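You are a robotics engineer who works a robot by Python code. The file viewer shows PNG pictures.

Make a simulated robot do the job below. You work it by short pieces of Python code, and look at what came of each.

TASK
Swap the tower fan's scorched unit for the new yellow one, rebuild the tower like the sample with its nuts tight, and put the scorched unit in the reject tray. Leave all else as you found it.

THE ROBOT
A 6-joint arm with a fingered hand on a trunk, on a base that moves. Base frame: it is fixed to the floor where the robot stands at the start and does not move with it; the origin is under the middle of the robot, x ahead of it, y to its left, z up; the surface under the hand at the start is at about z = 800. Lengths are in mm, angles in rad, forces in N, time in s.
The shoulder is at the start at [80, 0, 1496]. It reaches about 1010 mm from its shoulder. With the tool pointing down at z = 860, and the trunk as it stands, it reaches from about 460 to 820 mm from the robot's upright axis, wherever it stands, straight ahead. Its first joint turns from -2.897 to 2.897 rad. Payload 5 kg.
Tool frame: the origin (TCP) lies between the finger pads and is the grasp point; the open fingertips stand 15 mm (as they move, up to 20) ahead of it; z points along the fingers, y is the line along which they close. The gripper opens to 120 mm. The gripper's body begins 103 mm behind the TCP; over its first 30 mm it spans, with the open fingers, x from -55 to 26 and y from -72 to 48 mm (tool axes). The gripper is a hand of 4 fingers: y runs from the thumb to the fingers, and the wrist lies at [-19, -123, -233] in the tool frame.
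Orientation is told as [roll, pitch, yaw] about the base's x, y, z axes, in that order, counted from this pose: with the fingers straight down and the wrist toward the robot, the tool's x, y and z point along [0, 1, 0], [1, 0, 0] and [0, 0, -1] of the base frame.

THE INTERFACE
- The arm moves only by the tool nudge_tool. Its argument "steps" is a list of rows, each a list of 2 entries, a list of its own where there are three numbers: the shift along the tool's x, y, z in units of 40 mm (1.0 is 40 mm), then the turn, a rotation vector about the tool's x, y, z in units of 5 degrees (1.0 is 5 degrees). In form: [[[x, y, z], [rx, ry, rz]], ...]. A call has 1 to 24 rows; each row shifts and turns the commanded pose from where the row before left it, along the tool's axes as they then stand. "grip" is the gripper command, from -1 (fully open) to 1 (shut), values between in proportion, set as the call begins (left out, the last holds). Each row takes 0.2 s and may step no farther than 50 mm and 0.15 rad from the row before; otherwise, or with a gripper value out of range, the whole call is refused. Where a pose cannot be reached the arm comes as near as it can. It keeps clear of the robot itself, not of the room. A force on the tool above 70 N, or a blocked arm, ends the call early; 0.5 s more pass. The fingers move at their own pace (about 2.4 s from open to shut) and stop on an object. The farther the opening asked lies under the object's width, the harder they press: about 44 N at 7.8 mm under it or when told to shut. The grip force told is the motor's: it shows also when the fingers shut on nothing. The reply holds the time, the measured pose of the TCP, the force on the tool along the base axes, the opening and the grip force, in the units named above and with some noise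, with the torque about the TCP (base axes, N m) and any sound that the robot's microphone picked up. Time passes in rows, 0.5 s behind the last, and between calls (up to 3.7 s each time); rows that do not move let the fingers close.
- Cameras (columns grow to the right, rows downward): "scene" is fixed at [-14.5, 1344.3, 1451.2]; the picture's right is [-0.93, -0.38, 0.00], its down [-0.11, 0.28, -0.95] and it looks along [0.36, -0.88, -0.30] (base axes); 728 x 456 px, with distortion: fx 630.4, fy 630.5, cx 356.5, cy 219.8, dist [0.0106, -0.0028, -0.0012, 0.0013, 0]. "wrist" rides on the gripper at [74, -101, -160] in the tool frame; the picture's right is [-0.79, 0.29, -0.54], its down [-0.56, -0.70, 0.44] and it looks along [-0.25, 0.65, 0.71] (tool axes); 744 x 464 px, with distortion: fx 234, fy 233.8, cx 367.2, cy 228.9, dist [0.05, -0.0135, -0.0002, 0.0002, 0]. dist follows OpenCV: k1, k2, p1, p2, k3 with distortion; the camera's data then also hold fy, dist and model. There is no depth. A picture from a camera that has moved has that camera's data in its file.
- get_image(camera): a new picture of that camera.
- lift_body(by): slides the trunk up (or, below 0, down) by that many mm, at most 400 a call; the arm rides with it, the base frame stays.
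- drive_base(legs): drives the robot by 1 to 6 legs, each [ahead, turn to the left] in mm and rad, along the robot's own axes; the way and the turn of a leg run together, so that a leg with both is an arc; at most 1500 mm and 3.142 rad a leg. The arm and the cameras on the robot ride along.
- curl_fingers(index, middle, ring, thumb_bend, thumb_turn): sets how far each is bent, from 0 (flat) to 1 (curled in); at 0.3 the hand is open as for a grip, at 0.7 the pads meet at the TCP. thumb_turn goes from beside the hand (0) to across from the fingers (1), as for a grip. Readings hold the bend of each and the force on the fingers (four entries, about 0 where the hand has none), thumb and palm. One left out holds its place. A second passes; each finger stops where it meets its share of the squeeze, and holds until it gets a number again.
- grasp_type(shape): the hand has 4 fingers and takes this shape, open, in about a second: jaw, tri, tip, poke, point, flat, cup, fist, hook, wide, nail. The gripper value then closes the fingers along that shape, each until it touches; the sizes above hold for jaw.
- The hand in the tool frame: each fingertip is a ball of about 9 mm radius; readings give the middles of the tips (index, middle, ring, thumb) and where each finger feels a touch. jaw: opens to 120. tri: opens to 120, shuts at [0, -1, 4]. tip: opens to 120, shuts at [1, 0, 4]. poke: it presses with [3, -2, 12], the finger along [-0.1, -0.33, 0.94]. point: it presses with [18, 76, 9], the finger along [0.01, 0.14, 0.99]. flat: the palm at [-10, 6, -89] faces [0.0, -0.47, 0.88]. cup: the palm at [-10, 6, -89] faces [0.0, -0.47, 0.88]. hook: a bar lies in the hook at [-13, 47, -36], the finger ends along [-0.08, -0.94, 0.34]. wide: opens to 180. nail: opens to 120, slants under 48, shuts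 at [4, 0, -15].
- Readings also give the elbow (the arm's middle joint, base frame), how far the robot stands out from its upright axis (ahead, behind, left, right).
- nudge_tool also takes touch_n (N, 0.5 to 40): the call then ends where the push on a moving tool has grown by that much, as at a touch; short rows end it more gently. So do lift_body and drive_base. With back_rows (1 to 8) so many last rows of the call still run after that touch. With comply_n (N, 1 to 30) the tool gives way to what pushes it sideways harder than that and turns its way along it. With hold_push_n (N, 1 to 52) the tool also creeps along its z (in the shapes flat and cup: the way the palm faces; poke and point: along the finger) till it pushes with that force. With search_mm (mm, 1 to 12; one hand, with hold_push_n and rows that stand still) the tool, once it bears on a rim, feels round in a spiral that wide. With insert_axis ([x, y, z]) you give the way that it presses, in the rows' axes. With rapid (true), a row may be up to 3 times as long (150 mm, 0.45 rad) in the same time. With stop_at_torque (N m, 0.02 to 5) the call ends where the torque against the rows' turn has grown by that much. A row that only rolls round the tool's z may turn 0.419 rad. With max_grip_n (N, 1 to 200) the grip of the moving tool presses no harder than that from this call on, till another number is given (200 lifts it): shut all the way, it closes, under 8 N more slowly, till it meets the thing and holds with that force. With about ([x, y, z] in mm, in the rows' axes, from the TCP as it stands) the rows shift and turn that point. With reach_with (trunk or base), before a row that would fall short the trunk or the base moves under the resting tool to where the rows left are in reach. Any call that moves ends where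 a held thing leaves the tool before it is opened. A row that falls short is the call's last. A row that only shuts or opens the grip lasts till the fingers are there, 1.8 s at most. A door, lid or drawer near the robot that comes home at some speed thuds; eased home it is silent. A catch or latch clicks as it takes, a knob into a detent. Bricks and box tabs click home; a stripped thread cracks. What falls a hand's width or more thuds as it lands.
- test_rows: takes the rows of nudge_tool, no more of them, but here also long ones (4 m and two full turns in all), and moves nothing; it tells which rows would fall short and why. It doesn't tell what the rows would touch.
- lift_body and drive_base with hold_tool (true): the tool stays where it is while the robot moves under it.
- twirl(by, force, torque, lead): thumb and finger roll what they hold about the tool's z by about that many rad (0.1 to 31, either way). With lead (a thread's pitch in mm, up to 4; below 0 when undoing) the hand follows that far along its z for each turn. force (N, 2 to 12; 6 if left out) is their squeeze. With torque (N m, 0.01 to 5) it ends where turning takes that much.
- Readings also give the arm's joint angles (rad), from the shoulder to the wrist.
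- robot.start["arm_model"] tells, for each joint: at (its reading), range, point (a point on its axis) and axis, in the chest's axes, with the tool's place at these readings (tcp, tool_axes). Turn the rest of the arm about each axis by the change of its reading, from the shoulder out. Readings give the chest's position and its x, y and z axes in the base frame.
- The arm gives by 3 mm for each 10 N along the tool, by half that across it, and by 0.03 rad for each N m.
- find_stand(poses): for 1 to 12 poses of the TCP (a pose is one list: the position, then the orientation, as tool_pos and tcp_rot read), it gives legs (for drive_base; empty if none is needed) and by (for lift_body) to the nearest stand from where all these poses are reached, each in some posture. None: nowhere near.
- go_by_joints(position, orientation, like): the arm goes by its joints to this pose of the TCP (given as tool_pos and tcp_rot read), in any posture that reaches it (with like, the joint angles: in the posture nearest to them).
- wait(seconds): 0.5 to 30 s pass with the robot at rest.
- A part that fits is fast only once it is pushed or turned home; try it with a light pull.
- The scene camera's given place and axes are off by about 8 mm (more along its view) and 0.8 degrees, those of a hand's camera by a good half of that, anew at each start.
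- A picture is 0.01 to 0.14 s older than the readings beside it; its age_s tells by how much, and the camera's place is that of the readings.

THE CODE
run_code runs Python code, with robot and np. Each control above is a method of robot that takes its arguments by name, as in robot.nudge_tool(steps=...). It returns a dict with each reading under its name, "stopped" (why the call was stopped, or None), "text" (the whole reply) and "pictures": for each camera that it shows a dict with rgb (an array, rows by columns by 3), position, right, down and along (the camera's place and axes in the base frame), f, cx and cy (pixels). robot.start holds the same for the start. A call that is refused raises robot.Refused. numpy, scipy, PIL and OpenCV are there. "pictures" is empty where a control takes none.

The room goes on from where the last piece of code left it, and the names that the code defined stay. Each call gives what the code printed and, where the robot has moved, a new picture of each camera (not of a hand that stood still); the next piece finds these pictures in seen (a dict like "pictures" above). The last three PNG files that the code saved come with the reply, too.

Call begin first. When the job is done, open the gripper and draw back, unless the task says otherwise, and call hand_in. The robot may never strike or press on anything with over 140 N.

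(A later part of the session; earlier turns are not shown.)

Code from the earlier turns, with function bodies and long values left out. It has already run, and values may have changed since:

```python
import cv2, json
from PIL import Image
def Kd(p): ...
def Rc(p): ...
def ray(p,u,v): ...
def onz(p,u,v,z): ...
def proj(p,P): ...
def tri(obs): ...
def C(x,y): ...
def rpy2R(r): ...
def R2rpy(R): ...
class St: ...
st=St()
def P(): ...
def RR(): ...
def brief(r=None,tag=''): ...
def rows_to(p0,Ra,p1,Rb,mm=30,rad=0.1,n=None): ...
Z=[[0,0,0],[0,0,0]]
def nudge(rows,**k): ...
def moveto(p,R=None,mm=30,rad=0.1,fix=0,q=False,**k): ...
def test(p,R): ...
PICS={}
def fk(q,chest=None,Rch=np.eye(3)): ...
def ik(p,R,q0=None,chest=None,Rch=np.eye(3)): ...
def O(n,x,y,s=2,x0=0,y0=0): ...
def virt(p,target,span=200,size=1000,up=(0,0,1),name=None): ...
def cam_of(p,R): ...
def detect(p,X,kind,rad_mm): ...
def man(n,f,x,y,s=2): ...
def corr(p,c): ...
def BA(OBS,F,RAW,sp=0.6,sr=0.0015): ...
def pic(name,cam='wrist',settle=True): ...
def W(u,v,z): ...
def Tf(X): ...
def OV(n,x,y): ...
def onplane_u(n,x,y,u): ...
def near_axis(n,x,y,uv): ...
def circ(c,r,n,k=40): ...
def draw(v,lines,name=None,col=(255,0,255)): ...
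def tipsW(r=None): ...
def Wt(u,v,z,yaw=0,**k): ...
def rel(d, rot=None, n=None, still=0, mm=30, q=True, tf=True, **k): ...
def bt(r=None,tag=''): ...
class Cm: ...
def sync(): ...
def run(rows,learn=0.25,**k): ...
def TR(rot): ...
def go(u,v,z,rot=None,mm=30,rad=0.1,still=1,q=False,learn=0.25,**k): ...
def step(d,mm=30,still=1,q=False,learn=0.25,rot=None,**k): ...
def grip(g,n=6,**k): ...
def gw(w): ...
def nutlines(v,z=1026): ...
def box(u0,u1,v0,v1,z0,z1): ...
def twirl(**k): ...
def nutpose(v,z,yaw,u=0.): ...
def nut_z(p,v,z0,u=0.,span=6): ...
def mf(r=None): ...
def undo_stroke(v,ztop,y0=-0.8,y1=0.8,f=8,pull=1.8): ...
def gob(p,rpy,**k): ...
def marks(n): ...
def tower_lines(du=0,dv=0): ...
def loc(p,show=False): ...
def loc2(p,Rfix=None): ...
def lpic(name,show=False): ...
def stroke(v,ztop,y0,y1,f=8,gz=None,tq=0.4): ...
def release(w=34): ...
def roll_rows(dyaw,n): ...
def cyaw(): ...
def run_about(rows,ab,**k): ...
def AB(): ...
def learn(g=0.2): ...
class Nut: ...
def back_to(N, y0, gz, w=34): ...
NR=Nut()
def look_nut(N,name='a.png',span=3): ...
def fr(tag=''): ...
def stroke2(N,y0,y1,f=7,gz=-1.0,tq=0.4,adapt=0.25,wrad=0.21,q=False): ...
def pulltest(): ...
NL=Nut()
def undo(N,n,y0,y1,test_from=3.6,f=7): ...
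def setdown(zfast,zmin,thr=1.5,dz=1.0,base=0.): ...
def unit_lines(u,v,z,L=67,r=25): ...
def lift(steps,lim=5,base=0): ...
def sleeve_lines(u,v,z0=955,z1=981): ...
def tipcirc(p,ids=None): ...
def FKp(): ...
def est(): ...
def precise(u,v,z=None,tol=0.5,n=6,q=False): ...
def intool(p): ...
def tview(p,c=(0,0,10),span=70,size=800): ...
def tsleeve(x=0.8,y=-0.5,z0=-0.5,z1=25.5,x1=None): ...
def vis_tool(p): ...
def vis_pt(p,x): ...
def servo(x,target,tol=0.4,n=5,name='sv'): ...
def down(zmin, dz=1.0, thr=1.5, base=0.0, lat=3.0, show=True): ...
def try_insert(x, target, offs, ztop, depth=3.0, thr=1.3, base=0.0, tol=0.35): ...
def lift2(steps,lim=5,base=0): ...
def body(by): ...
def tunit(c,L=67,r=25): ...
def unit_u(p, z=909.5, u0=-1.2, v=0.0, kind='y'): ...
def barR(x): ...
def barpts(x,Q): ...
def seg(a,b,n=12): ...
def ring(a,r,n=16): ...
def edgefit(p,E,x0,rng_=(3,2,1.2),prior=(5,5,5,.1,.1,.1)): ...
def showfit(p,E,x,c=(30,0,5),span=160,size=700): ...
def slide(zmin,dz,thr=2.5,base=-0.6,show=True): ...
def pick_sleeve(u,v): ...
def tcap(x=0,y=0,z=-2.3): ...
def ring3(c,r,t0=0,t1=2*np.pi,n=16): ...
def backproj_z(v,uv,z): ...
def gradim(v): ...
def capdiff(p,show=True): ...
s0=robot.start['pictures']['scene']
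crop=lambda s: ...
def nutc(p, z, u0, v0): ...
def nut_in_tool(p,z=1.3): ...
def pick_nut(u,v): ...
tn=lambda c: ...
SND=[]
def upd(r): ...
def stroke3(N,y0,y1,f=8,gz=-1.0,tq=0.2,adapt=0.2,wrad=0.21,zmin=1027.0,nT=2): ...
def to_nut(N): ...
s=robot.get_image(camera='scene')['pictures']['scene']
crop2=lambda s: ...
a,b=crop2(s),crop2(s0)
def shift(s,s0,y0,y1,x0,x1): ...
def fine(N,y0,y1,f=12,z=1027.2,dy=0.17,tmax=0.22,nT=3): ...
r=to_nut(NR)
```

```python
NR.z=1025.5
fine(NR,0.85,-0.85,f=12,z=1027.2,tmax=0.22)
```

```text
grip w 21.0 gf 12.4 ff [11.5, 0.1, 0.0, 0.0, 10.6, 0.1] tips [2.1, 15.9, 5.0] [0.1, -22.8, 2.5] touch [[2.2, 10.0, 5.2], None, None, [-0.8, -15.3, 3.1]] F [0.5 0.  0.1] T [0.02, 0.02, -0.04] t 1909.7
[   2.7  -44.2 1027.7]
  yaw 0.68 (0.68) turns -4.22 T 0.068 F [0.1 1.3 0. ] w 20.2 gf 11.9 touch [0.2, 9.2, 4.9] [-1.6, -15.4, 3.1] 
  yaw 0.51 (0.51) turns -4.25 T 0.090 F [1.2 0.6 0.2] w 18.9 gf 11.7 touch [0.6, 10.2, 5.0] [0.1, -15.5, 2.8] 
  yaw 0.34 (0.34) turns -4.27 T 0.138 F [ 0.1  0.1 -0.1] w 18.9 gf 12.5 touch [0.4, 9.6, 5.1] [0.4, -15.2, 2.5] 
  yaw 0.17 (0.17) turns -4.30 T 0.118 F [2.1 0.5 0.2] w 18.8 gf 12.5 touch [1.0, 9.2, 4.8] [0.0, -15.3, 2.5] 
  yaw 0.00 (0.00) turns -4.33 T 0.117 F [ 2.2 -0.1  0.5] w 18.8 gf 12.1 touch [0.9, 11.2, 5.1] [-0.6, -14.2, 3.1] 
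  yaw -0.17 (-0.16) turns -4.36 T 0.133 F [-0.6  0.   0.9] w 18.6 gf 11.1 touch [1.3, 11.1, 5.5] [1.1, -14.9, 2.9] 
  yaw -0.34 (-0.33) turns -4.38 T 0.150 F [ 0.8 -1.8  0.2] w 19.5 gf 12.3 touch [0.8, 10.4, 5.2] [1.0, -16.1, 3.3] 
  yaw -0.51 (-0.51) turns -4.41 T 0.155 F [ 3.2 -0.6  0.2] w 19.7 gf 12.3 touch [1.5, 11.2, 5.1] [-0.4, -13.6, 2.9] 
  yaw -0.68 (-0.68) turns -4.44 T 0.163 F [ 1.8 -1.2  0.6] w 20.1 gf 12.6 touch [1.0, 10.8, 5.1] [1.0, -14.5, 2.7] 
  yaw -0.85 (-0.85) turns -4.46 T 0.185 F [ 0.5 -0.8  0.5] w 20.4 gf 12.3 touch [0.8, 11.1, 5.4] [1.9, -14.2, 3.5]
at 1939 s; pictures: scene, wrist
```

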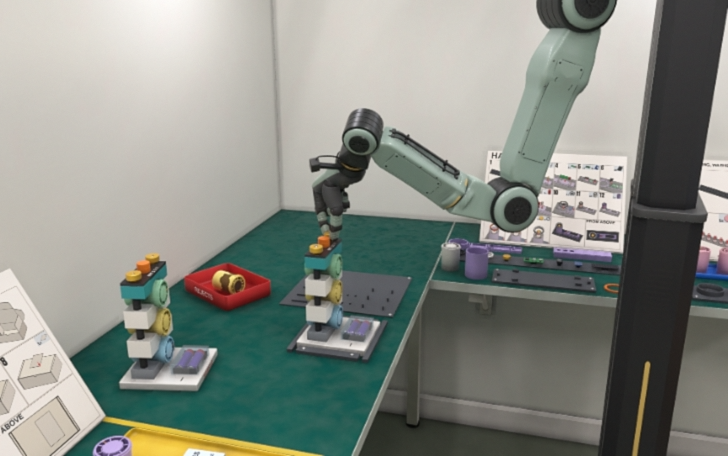

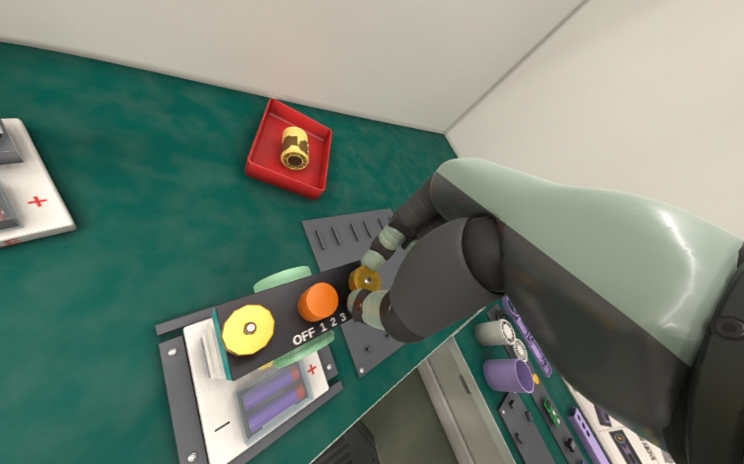

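```python
back_to(NR,0.0,1028-NR.z,w=36)
step([0,0,40],mm=10,learn=0,grip=gw(37))
print(SND)
ims=[]
for k in ['v0','v1','v2','v3','v4','v5','v6','v7','v8','v9','v10','v11','v12','sd1','sd2']:
    q=PICS[k];print(k,q.get('tool'),Tf(q['position']))
    im=virt(q,W(0,0,990),170,300)['rgb'].copy();cv2.putText(im,k,(5,20),0,0.7,(255,0,255),2);ims.append(im)
Image.fromarray(np.vstack([np.hstack(ims[i:i+5]) for i in(0,5,10)])).save('a.png')
```

```text
uvz 2.2 -44.8 1068.2 rot -0.001 -0.001 -0.001 F 1.2 -0.9 -0.6 T 0.02 0.04 0.01 w 39.2 gf 0.0 
[]
v0 None [ -90.9  415.  1319.7]
v1 ([471.4, 116.9, 1139.3], [0.003, 0.0, 0.002]) [-153.5   16.3 1299.2]
v2 ([558.9, -126.9, 1143.1], [0.0, 0.001, 0.002]) [ -94.6 -235.3 1302.2]
v3 ([561.6, -147.5, 948.6], [0.002, 0.003, 0.001]) [ -95.  -258.1 1108.3]
v4 ([638.3, -81.7, 898.8], [0.0, 0.001, 0.001]) [ -10.7 -199.5 1057.1]
v5 ([721.7, -71.3, 879.3], [-0.002, -0.005, -0.007]) [  71.8 -197.5 1037.8]
v6 None [ -46.8 -155.1 1110.1]
v7 ([564.3, 46.0, 920.4], [-0.003, -0.597, 0.248]) [-159.2  -98.9  995.7]
v8 ([539.1, 29.0, 939.4], [0.0, -0.61, 0.454]) [-194.1 -151.5 1013.5]
v9 ([541.5, 28.8, 1093.7], [0.001, -0.397, 0.448]) [-173.4 -144.2 1200.2]
v10 ([558.6, 123.4, 1098.7], [0.001, 0.006, 0.108]) [ -73.8    1.6 1256.9]
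v11 ([559.2, 227.7, 1102.0], [0.005, -0.108, -0.496]) [ -16.6  156.6 1247.9]
v12 ([621.8, 129.1, 1087.3], [0.008, -0.101, 0.9]) [ -46.  -102.7 1235.2]
sd1 ([666.4, 137.7, 952.6], [0.005, -0.597, 1.407]) [  11.5 -214.7 1028.5]
sd2 ([659.6, 139.0, 933.4], [-0.002, -0.597, 1.41]) [   6.  -212.9 1009.8]
at 1942 s; pictures: scene, wrist, a.png
```

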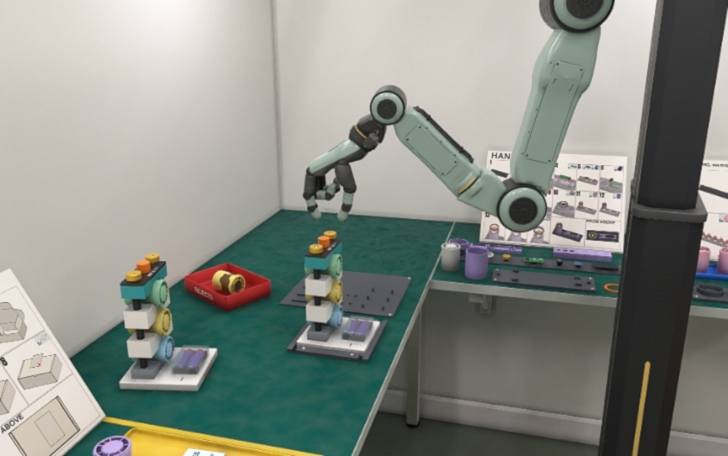

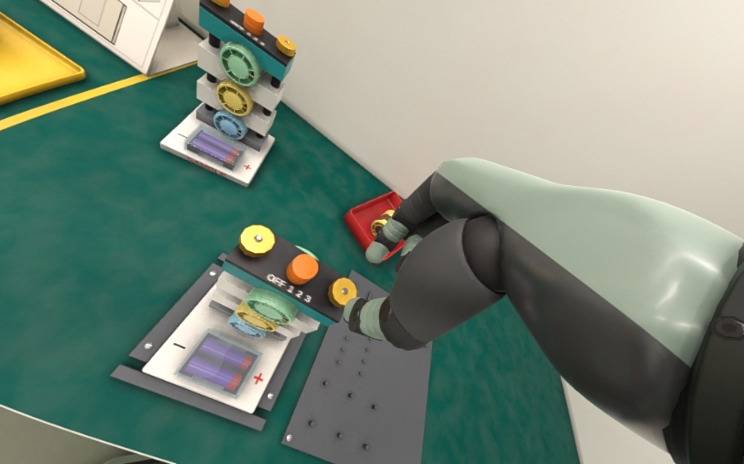

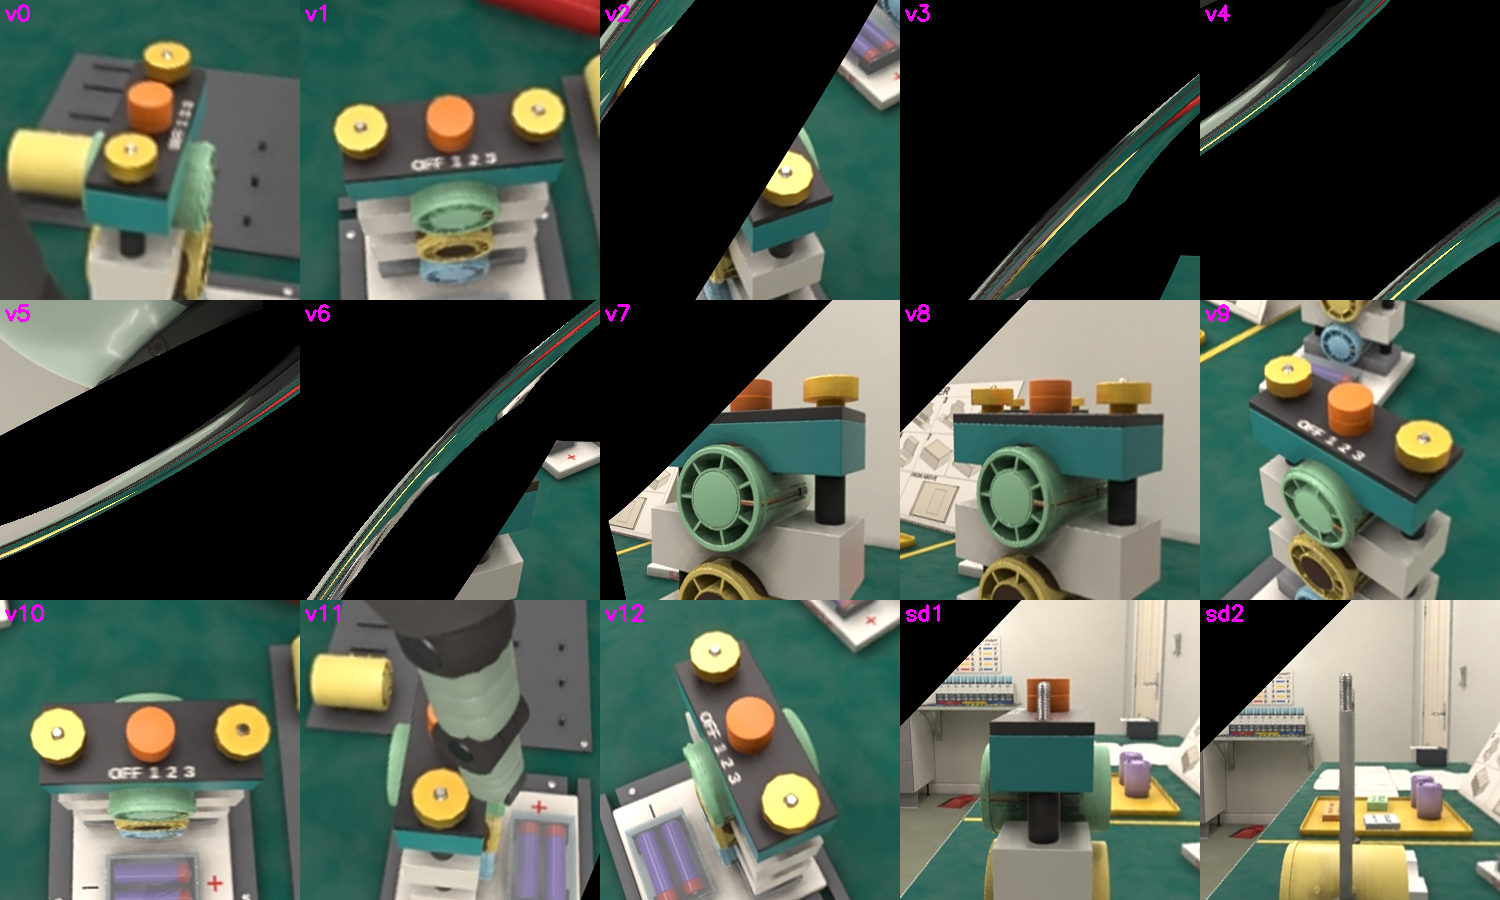

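```python
go(2,-100,1080,(0,0,0),learn=0.1,q=True)
gob([540,30,1075],[0,-0.3,0.3])
gob([540,30,1000],[0,-0.61,0.454])
r=gob([539.1,29,939.4],[0,-0.61,0.454],touch_n=4)
p=pic('f1');print(p['tool'],Tf(p['position']))
A=virt(p,W(0,-10,985),150,750)['rgb'];B=virt(PICS['v8'],W(0,-10,985),150,750)['rgb']
Image.fromarray(np.hstack([A,B])).save('a.png')
A=virt(p,W(0,0,910),260,750)['rgb'];B=virt(PICS['v8'],W(0,0,910),260,750)['rgb']
Image.fromarray(np.hstack([A,B])).save('b.png')
```

```text
([538.5, 28.9, 937.9], [0.005, -0.604, 0.446]) [-194.4 -149.5 1013.6]
at 1949 s; pictures: scene, wrist, a.png, b.png
```

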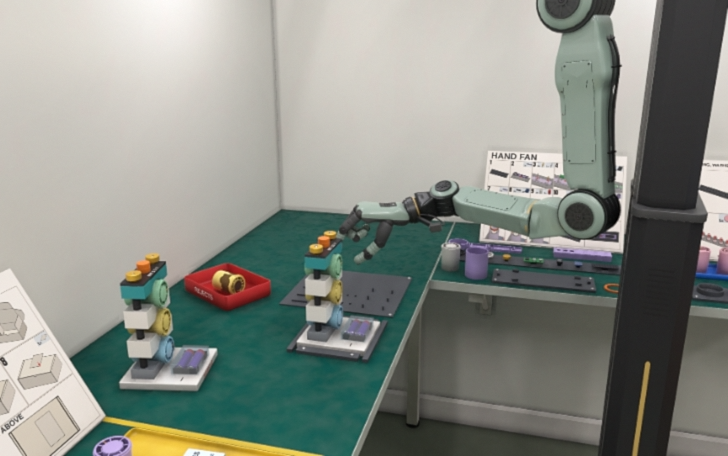

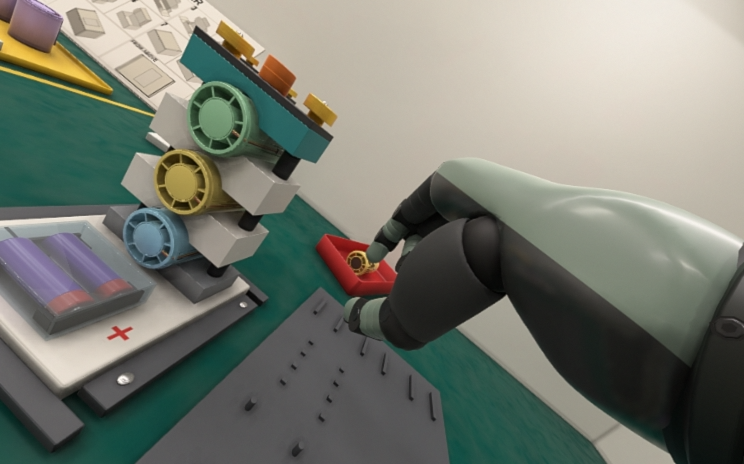

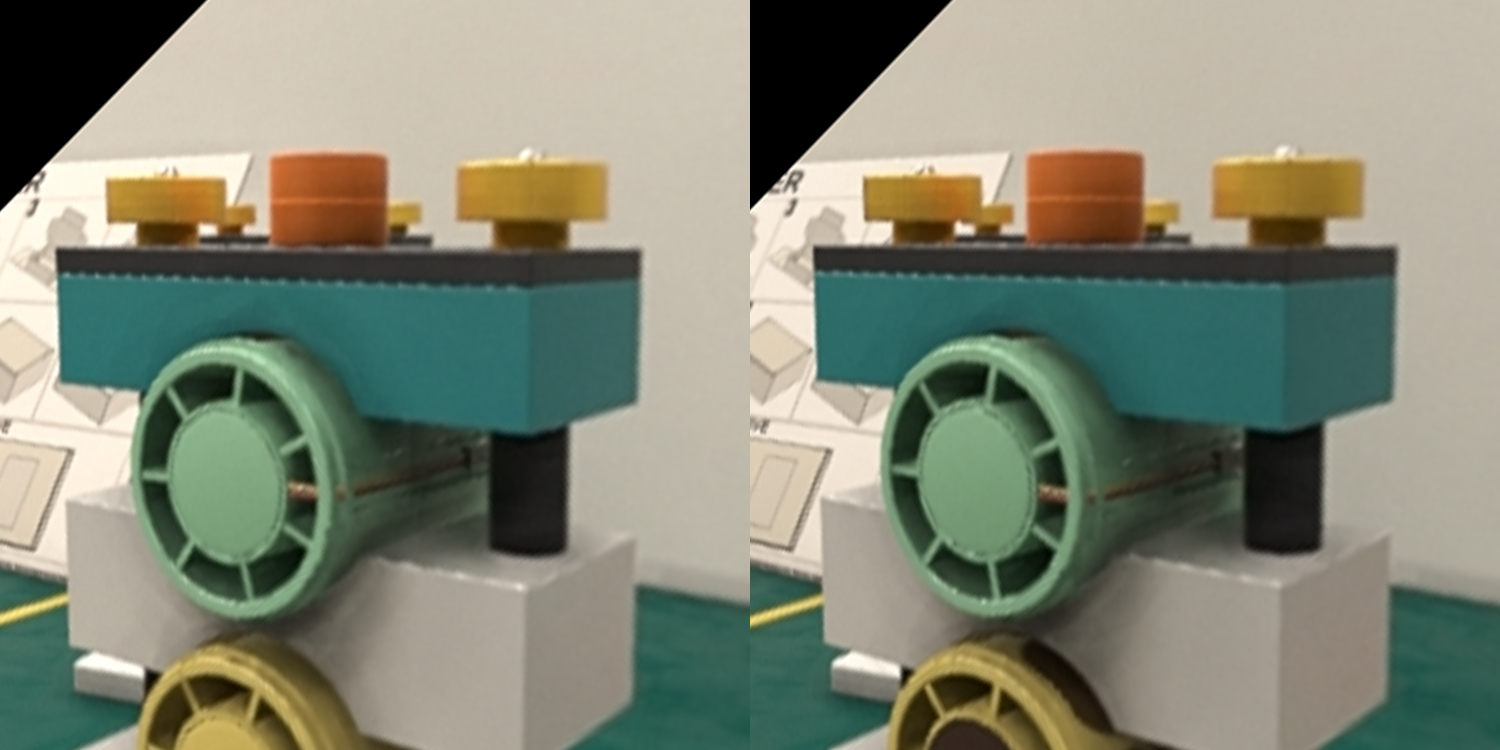

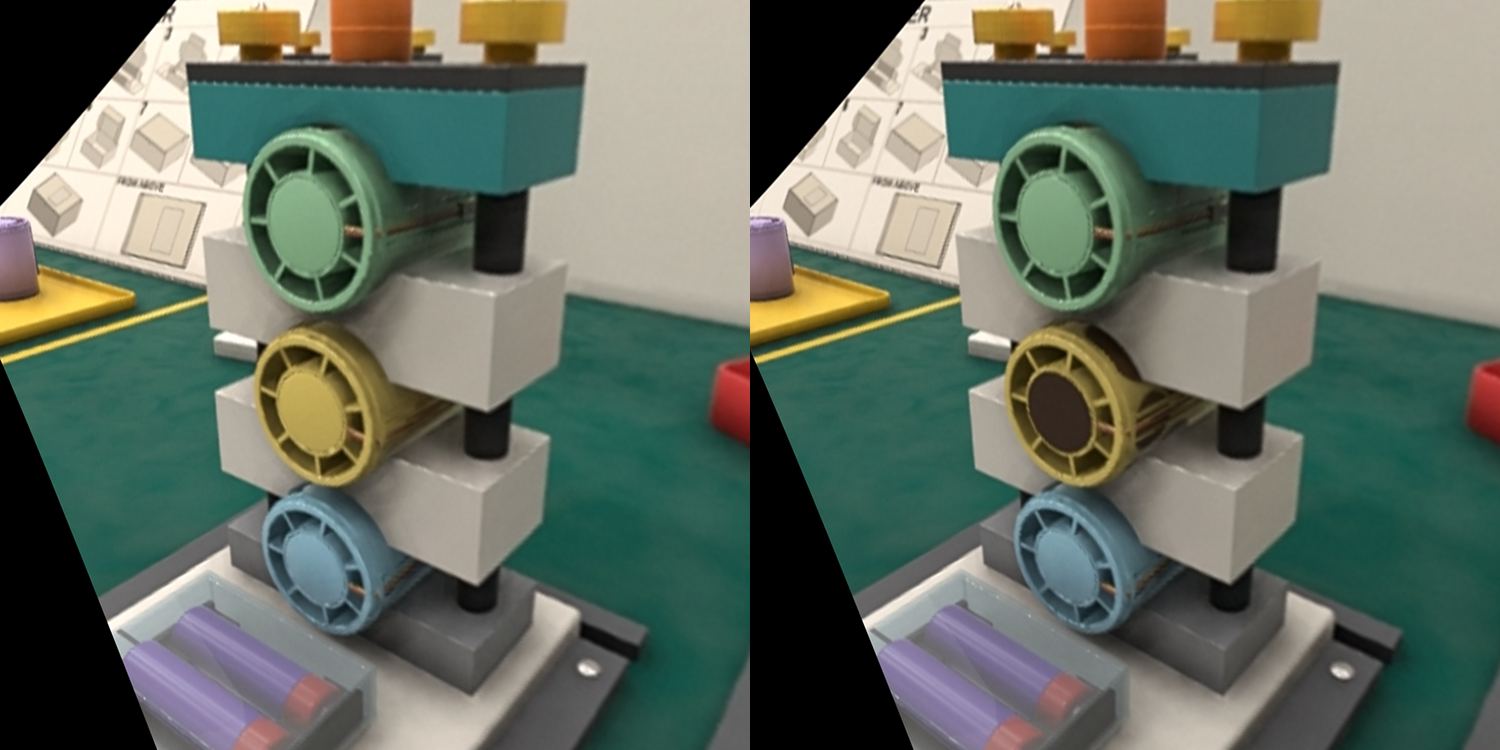

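```python
def sub(A,B,x0,x1,y0,y1,m=14):
    A=cv2.GaussianBlur(A.astype(np.float32),(0,0),1.5);B=cv2.GaussianBlur(B.astype(np.float32),(0,0),1.5)
    c=cv2.matchTemplate(A[y0-m:y1+m,x0-m:x1+m],B[y0:y1,x0:x1],cv2.TM_CCOEFF_NORMED);j,i=np.unravel_index(c.argmax(),c.shape)
    dj=0.5*(c[j-1,i]-c[j+1,i])/(c[j-1,i]-2*c[j,i]+c[j+1,i]);return round(float(i-m),1),round(float(j+dj-m),2),round(float(c.max()),3)
def cmp8(p):
    A=virt(p,W(0,-10,985),150,750)['rgb'];B=virt(PICS['v8'],W(0,-10,985),150,750)['rgb']
    for nm,bx in dict(nutR=(450,625,160,232),nutRtop=(560,625,140,185),studR=(515,565,135,157),nutL=(100,160,160,232),studL=(155,195,155,176),knob=(265,405,135,215),plateR=(590,660,235,300),tealR=(480,655,385,440),green=(120,330,330,625),spacer=(480,650,520,600)).items():
        print(nm,sub(A,B,*bx))
    A=virt(p,W(0,0,910),260,750)['rgb'];B=virt(PICS['v8'],W(0,0,910),260,750)['rgb']
    for nm,bx in dict(base=(400,560,590,700),sp1=(440,560,430,590),sp2=(440,580,260,410),cap=(440,600,50,200)).items():
        print(nm,sub(A,B,*bx))
cmp8(p)
A=virt(p,W(0,-45.8,1018),50,750)['rgb'];B=virt(PICS['v8'],W(0,-45.8,1018),50,750)['rgb']
Image.fromarray(np.hstack([A,B])).save('a.png')
```

```text
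nutR (-6.0, 2.83, 0.994)
nutRtop (-7.0, 3.36, 0.997)
studR (-6.0, 2.22, 0.969)
nutL (-7.0, 1.69, 0.997)
studL (-6.0, 0.97, 0.971)
knob (-6.0, 1.91, 0.998)
plateR (-6.0, 2.71, 0.999)
tealR (-5.0, 2.64, 0.998)
green (0.0, 1.79, 0.971)
spacer (-5.0, 2.24, 0.995)
base (-3.0, 0.21, 0.994)
sp1 (-3.0, 1.19, 0.997)
sp2 (-3.0, 1.76, 0.995)
cap (-4.0, 1.98, 0.997)
at 1949 s; pictures: a.png
```

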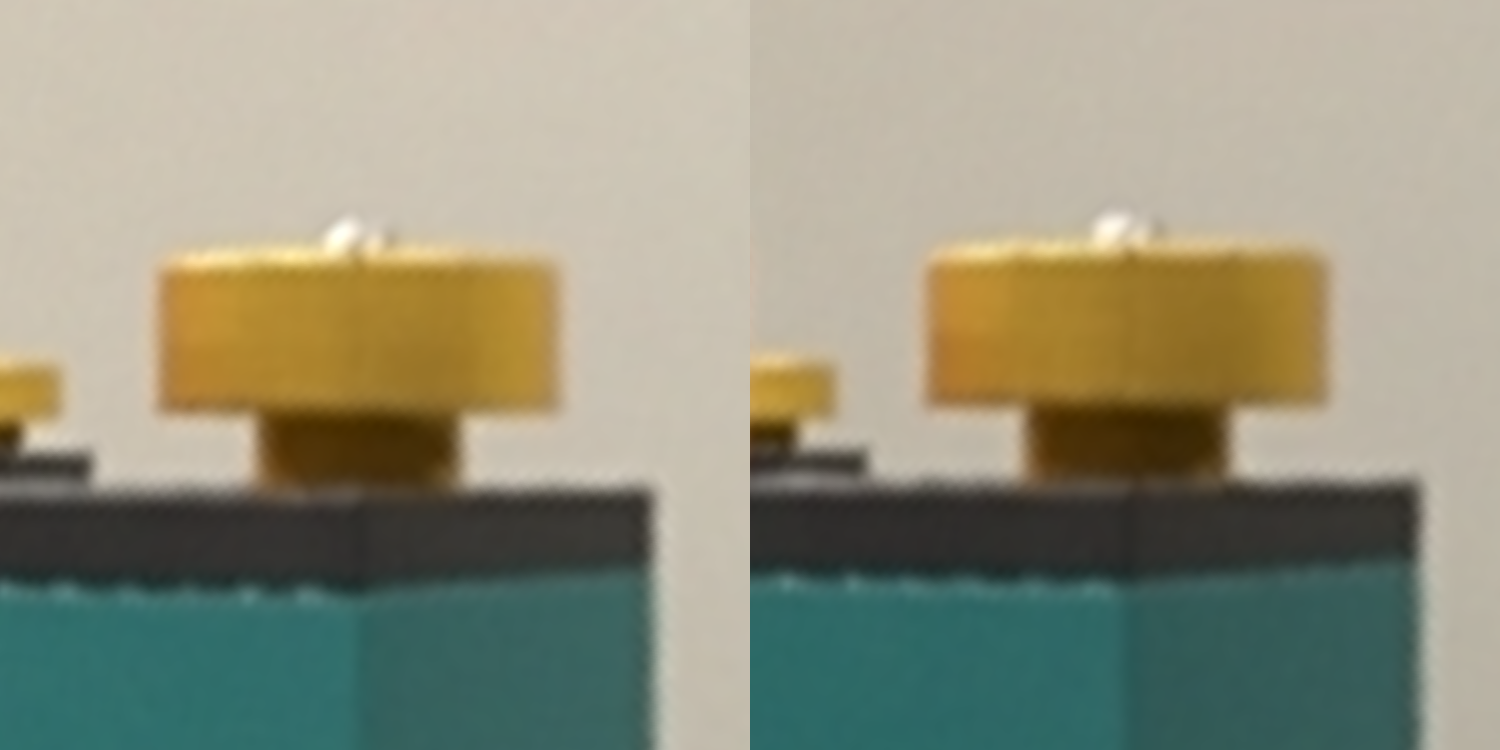

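```python
gob([540,30,1000],[0,-0.61,0.454])
gob([540,30,1080],[0,-0.3,0.3])
go(2,-100,1085,(0,0,0),learn=0.1,q=True)
NL.u,NL.v=0.0,46.7
go(*nutpose(NL.v,1075,0,NL.u),mm=20,learn=0.25)
r=to_nut(NL)
if not r['stopped']:
    precise(*nutpose(NL.v,1028,0,NL.u)[:3],tol=0.8)
    fine(NL,0.88,-0.62,f=12,z=1027.2,tmax=0.215)
```

```text
uvz 1.5 46.3 1072.8 rot -0.004 0.004 0.001 F -0.1 0.2 0.4 T -0.03 0.00 -0.04 w 39.1 gf 0.1 
 uvz 0.1 47.1 1028.7 rot -0.000 -0.006 0.001 F 0.1 -0.2 -0.3 T 0.02 -0.02 -0.02 w 39.1 gf 0.0 
precise 3 [   0.6   46.  1026.9] cmd [   0.9   46.3 1027.6]
grip w 22.6 gf 11.9 ff [9.4, 0.1, 0.0, 0.0, 11.8, 0.0] tips [1.2, 18.2, 4.4] [-0.5, -22.2, 3.5] touch [[0.0, 13.3, 4.0], None, None, [-1.1, -14.5, 2.7]] F [-0.7 -0.8  0.1] T [-0.01, 0.01, 0.0] t 1963.9
[   1.2   46.8 1027. ]
  yaw 0.71 (0.71) turns -4.18 T 0.017 F [-0.7 -1.4  0.2] w 21.9 gf 11.7 touch [3.6, 11.4, 4.1] [-2.4, -13.7, 3.4] 
  yaw 0.54 (0.55) turns -4.21 T 0.083 F [-1.2 -1.2 -0.1] w 21.3 gf 12.1 touch [2.6, 12.0, 4.2] [-0.7, -13.4, 2.8] 
  yaw 0.37 (0.38) turns -4.24 T 0.145 F [-1.5 -1.7 -0.2] w 19.5 gf 12.1 touch [1.6, 12.1, 5.6] [1.2, -12.7, 4.5] 
  yaw 0.20 (0.21) turns -4.27 T 0.135 F [-0.2 -0.1 -0.2] w 20.5 gf 11.7 touch [1.4, 11.4, 4.9] [2.1, -13.0, 2.9] 
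  yaw 0.03 (0.04) turns -4.29 T 0.162 F [-0.8  1.6  0.1] w 20.8 gf 12.4 touch [1.1, 11.3, 5.2] [1.8, -12.9, 3.3] 
  yaw -0.14 (-0.13) turns -4.32 T 0.165 F [-0.4 -0.3  0.2] w 20.8 gf 11.8 touch [0.9, 11.2, 4.7] [2.1, -12.9, 2.8] 
  yaw -0.31 (-0.30) turns -4.35 T 0.160 F [ 0.6 -1.3 -0. ] w 20.8 gf 12.2 touch [1.1, 11.9, 5.7] [2.7, -13.3, 3.7] 
  yaw -0.48 (-0.47) turns -4.37 T 0.170 F [-0.1 -0.   0.3] w 20.7 gf 11.8 touch [1.4, 11.7, 4.3] [1.3, -12.9, 3.2]
at 1988 s; pictures: scene, wrist
```

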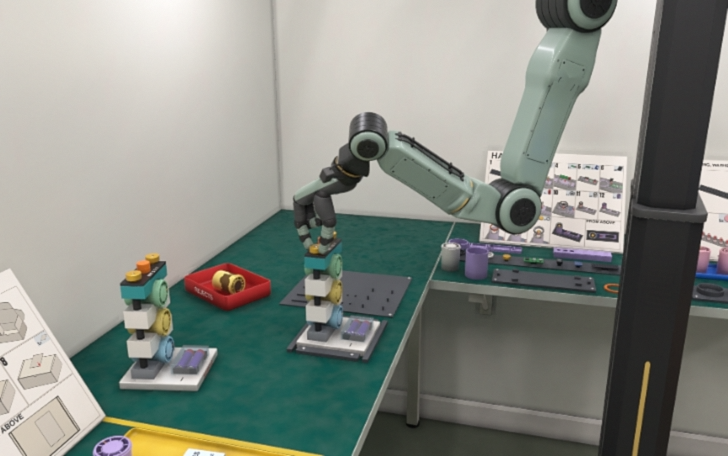

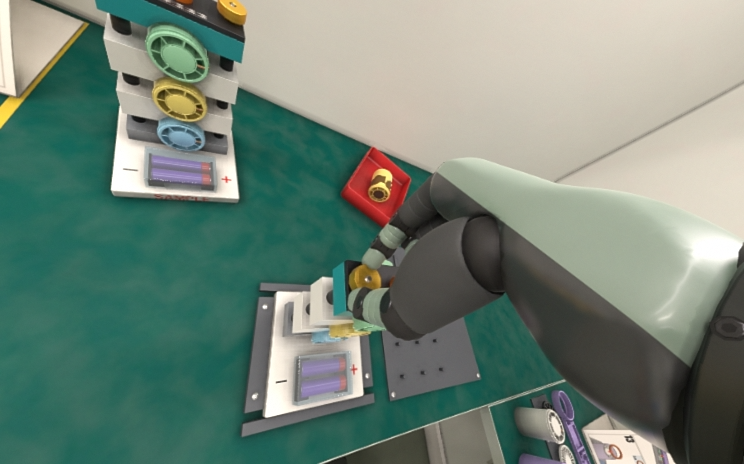

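```python
NL.u,NL.v=-0.1,46.5
fine(NL,0.88,-0.62,f=17,z=1027.0,tmax=0.235)
```

```text
grip w 21.6 gf 16.9 ff [13.9, 0.0, 0.1, 0.1, 15.6, 0.1] tips [1.3, 17.7, 5.4] [0.3, -20.7, 3.6] touch [[-1.1, 13.8, 4.9], None, None, [-1.9, -14.6, 3.0]] F [-2.3 -0.4  0. ] T [-0.01, 0.03, -0.04] t 1994.2
[   0.3   47.7 1025.5]
  yaw 0.71 (0.71) turns -4.40 T 0.055 F [-0.9  0.8 -0.2] w 19.8 gf 17.4 touch [0.9, 13.3, 5.1] [-2.3, -12.8, 2.8] 
  yaw 0.54 (0.54) turns -4.43 T 0.105 F [ 1.  -0.5 -0.5] w 19.6 gf 17.0 touch [0.9, 12.5, 4.6] [0.4, -11.5, 1.9] 
  yaw 0.37 (0.38) turns -4.45 T 0.168 F [ 1.   0.6 -0.1] w 18.9 gf 17.0 touch [1.3, 12.4, 4.9] [-0.3, -13.3, 4.4] 
  yaw 0.20 (0.21) turns -4.48 T 0.212 F [ 2.   1.5 -0.5] w 19.0 gf 17.2 touch [0.7, 12.8, 5.5] [1.1, -13.1, 2.6] 
  yaw 0.03 (0.04) turns -4.51 T 0.227 F [ 1.4 -0.3 -0.1] w 19.4 gf 17.7 touch [-0.1, 12.1, 5.2] [1.0, -13.2, 2.9] 
  yaw -0.14 (-0.13) turns -4.54 T 0.220 F [ 2.5  0.5 -0.2] w 19.7 gf 16.7 touch [0.2, 13.2, 5.0] [0.7, -13.2, 3.1] 
  yaw -0.31 (-0.30) turns -4.56 T 0.330 F [ 4.8  1.6 -0. ] w 19.5 gf 17.5 touch [0.3, 13.0, 4.9] [-0.1, -13.4, 3.9]
at 2016 s; pictures: scene, wrist
```

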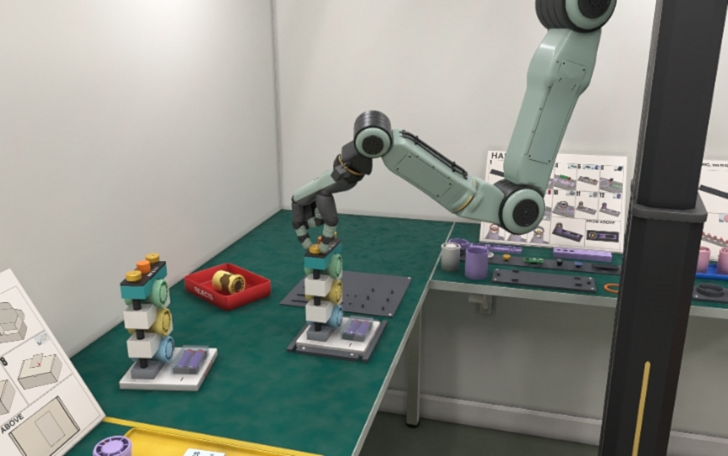

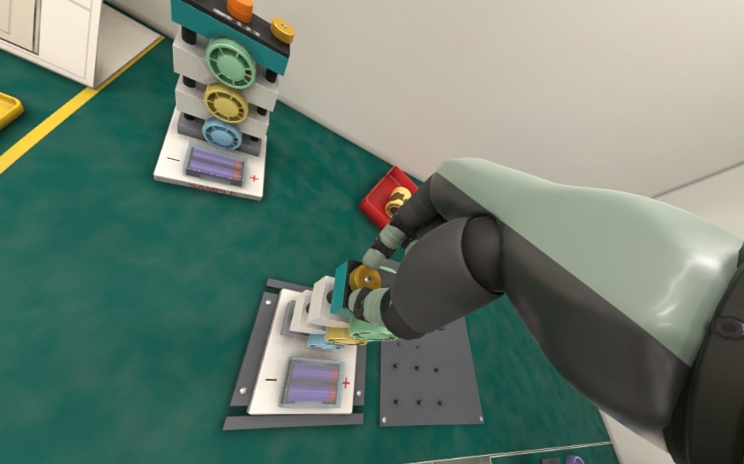

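```python
r=run([Z]*3,grip=gw(34),learn=0);fr()
back_to(NL,0.0,1028.5-NL.z,w=36)
look_nut(NL,'b.png')
r=to_nut(NR)
NR.u,NR.v=0.3,-46.1
if not r['stopped']:
    precise(*nutpose(NR.v,1028,0,NR.u)[:3],tol=0.8)
    fine(NR,0.85,-0.85,f=17,z=1027.1,dy=0.14,tmax=0.245)
    r=run([Z]*3,grip=gw(34),learn=0);fr()
print(SND)
```

```text
w 35.7 gf 0.0 ff [0.1, 0.0, 0.0, 0.0, 0.0, 0.0] tips [1.2, 27.9, 5.3] [0.6, -27.9, 3.3] touch None F [ 1.2  1.5 -0.2] T [-0.01, 0.0, 0.05] t 2018.2
model z 1025.3 seen 1026.7
 uvz 1.3 -47.0 1027.8 rot 0.001 0.003 -0.000 F -0.4 -0.6 -0.4 T 0.03 0.02 0.02 w 37.0 gf 0.0 
precise 1 [   2.   -46.5 1027.7] cmd [   1.4  -47.4 1028.9]
grip w 17.4 gf 16.6 ff [15.3, 0.0, 0.0, 0.1, 16.5, 0.0] tips [0.6, 18.3, 4.8] [0.3, -19.5, 3.7] touch [[1.5, 12.2, 5.1], None, None, [0.1, -13.5, 4.2]] F [-0.6 -0.4  0.2] T [-0.03, -0.03, 0.01] t 2030.3
[   0.8  -45.4 1025.4]
  yaw 0.71 (0.71) turns -4.49 T 0.110 F [-2.3  1.2  0.1] w 17.2 gf 16.4 touch [-0.4, 11.7, 4.6] [0.0, -12.8, 4.3] 
  yaw 0.57 (0.58) turns -4.51 T 0.175 F [-0.6  2.2  0.3] w 17.2 gf 16.8 touch [0.5, 12.6, 4.9] [0.5, -13.9, 4.7] 
  yaw 0.43 (0.44) turns -4.53 T 0.175 F [-0.6  0.1  0.4] w 17.2 gf 17.2 touch [-0.8, 12.8, 4.7] [0.8, -13.3, 4.1] 
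  yaw 0.29 (0.30) turns -4.55 T 0.203 F [-1.5  1.1  0.5] w 16.8 gf 17.1 touch [0.1, 11.8, 5.0] [1.5, -13.8, 3.8] 
  yaw 0.15 (0.16) turns -4.58 T 0.190 F [-2.5 -0.7 -0.1] w 16.8 gf 16.8 touch [0.1, 11.2, 5.1] [1.4, -14.0, 4.0] 
  yaw 0.01 (0.02) turns -4.60 T 0.210 F [-1.6 -1.8  0. ] w 17.4 gf 16.9 touch [0.3, 12.5, 4.8] [0.5, -13.0, 4.3] 
  yaw -0.13 (-0.12) turns -4.62 T 0.230 F [-2.4 -2.  -0.1] w 17.5 gf 16.8 touch [0.5, 11.3, 5.5] [2.3, -13.8, 3.5] 
  yaw -0.27 (-0.26) turns -4.64 T 0.237 F [-2.9 -1.  -0. ] w 17.9 gf 17.0 touch [-0.2, 11.1, 5.7] [1.9, -14.4, 3.7] 
  yaw -0.41 (-0.40) turns -4.66 T 0.288 F [-1.6  0.4  0. ] w 17.9 gf 16.6 touch [0.1, 12.0, 5.0] [0.8, -14.2, 3.9] 
 w 32.6 gf 0.0 ff [0.0, 0.1, 0.1, 0.1, 0.1, 0.1] tips [0.7, 26.3, 5.7] [0.6, -26.9, 4.0] touch None F [-0.5 -0.  -0.5] T [-0.03, 0.0, -0.01] t 2060.8
[]
at 2061 s; pictures: scene, wrist, b.png
```

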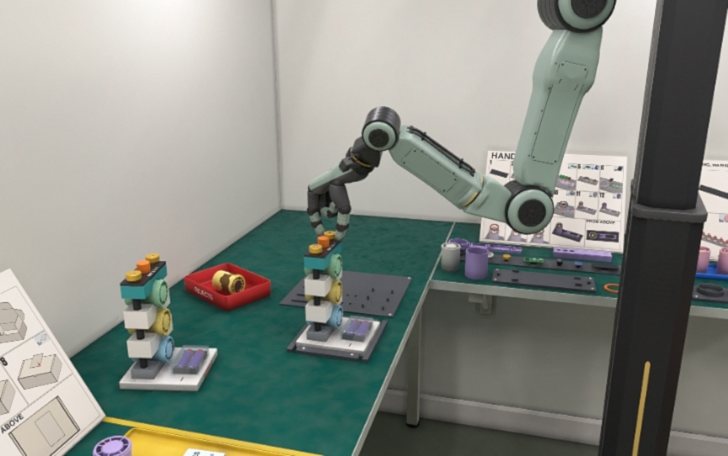

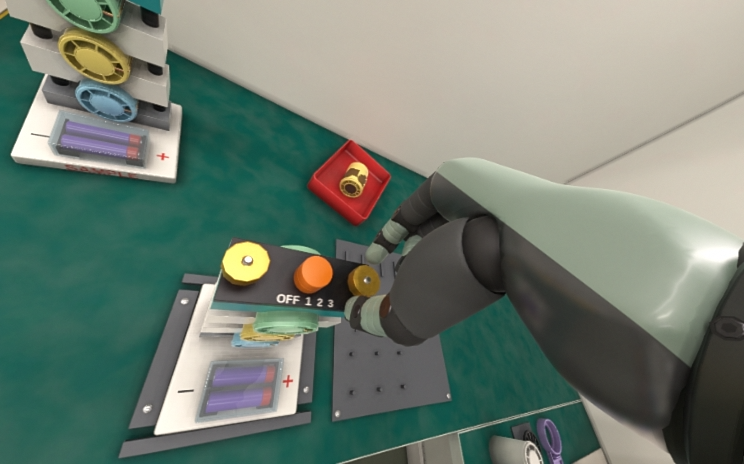

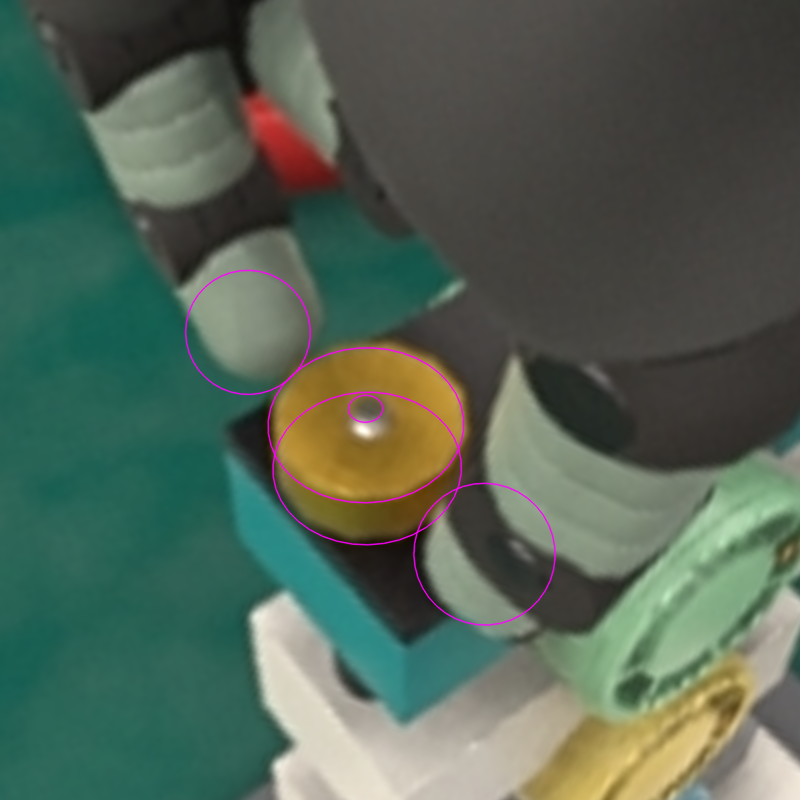

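```python
step([0,0,40],mm=8,learn=0,grip=gw(38))
gob([558.6,123.4,1098.7],[0.001,0.006,0.108])
p10=lpic('f2',True)
Image.fromarray(np.hstack([virt(p10,W(-20,0,900),330,750)['rgb'],virt(PICS['v10'],W(-20,0,900),330,750)['rgb']])).save('c.png')
gob([540,30,1085],[0,-0.3,0.3])
gob([540,30,1000],[0,-0.61,0.454])
r=gob([539.1,29,939.4],[0,-0.61,0.454],touch_n=4)
p=pic('f3');print(p['tool'],Tf(p['position']))
A=virt(p,W(0,-10,985),150,750)['rgb'];B=virt(PICS['v8'],W(0,-10,985),150,750)['rgb']
Image.fromarray(np.hstack([A,B])).save('a.png')
A=virt(p,W(0,0,910),260,750)['rgb'];B=virt(PICS['v8'],W(0,0,910),260,750)['rgb']
Image.fromarray(np.hstack([A,B])).save('b.png')
cmp8(p)
```

```text
uvz 1.9 -47.7 1066.3 rot 0.003 -0.008 -0.407 F -0.1 0.7 -0.4 T 0.02 0.02 0.01 w 34.8 gf 0.0 
   loc n 5 d [ 1.4 -0.2  0.7] r [-0.  -0.3  0.5]
([540.6, 29.1, 938.7], [-0.005, -0.609, 0.454]) [-192.  -151.4 1012.1]
nutR (-1.0, 3.61, 0.996)
nutRtop (-1.0, 3.47, 0.997)
studR (-2.0, 2.66, 0.952)
nutL (3.0, 4.92, 0.994)
studL (2.0, 5.5, 0.956)
knob (1.0, 3.86, 0.998)
plateR (2.0, 3.69, 0.998)
tealR (1.0, 4.35, 0.997)
green (5.0, 2.8, 0.964)
spacer (1.0, 4.82, 0.995)
base (1.0, 3.47, 0.993)
sp1 (0.0, 3.53, 0.996)
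sp2 (0.0, 3.15, 0.99)
cap (1.0, 2.31, 0.995)
at 2070 s; pictures: scene, wrist, c.png, a.png, b.png
```

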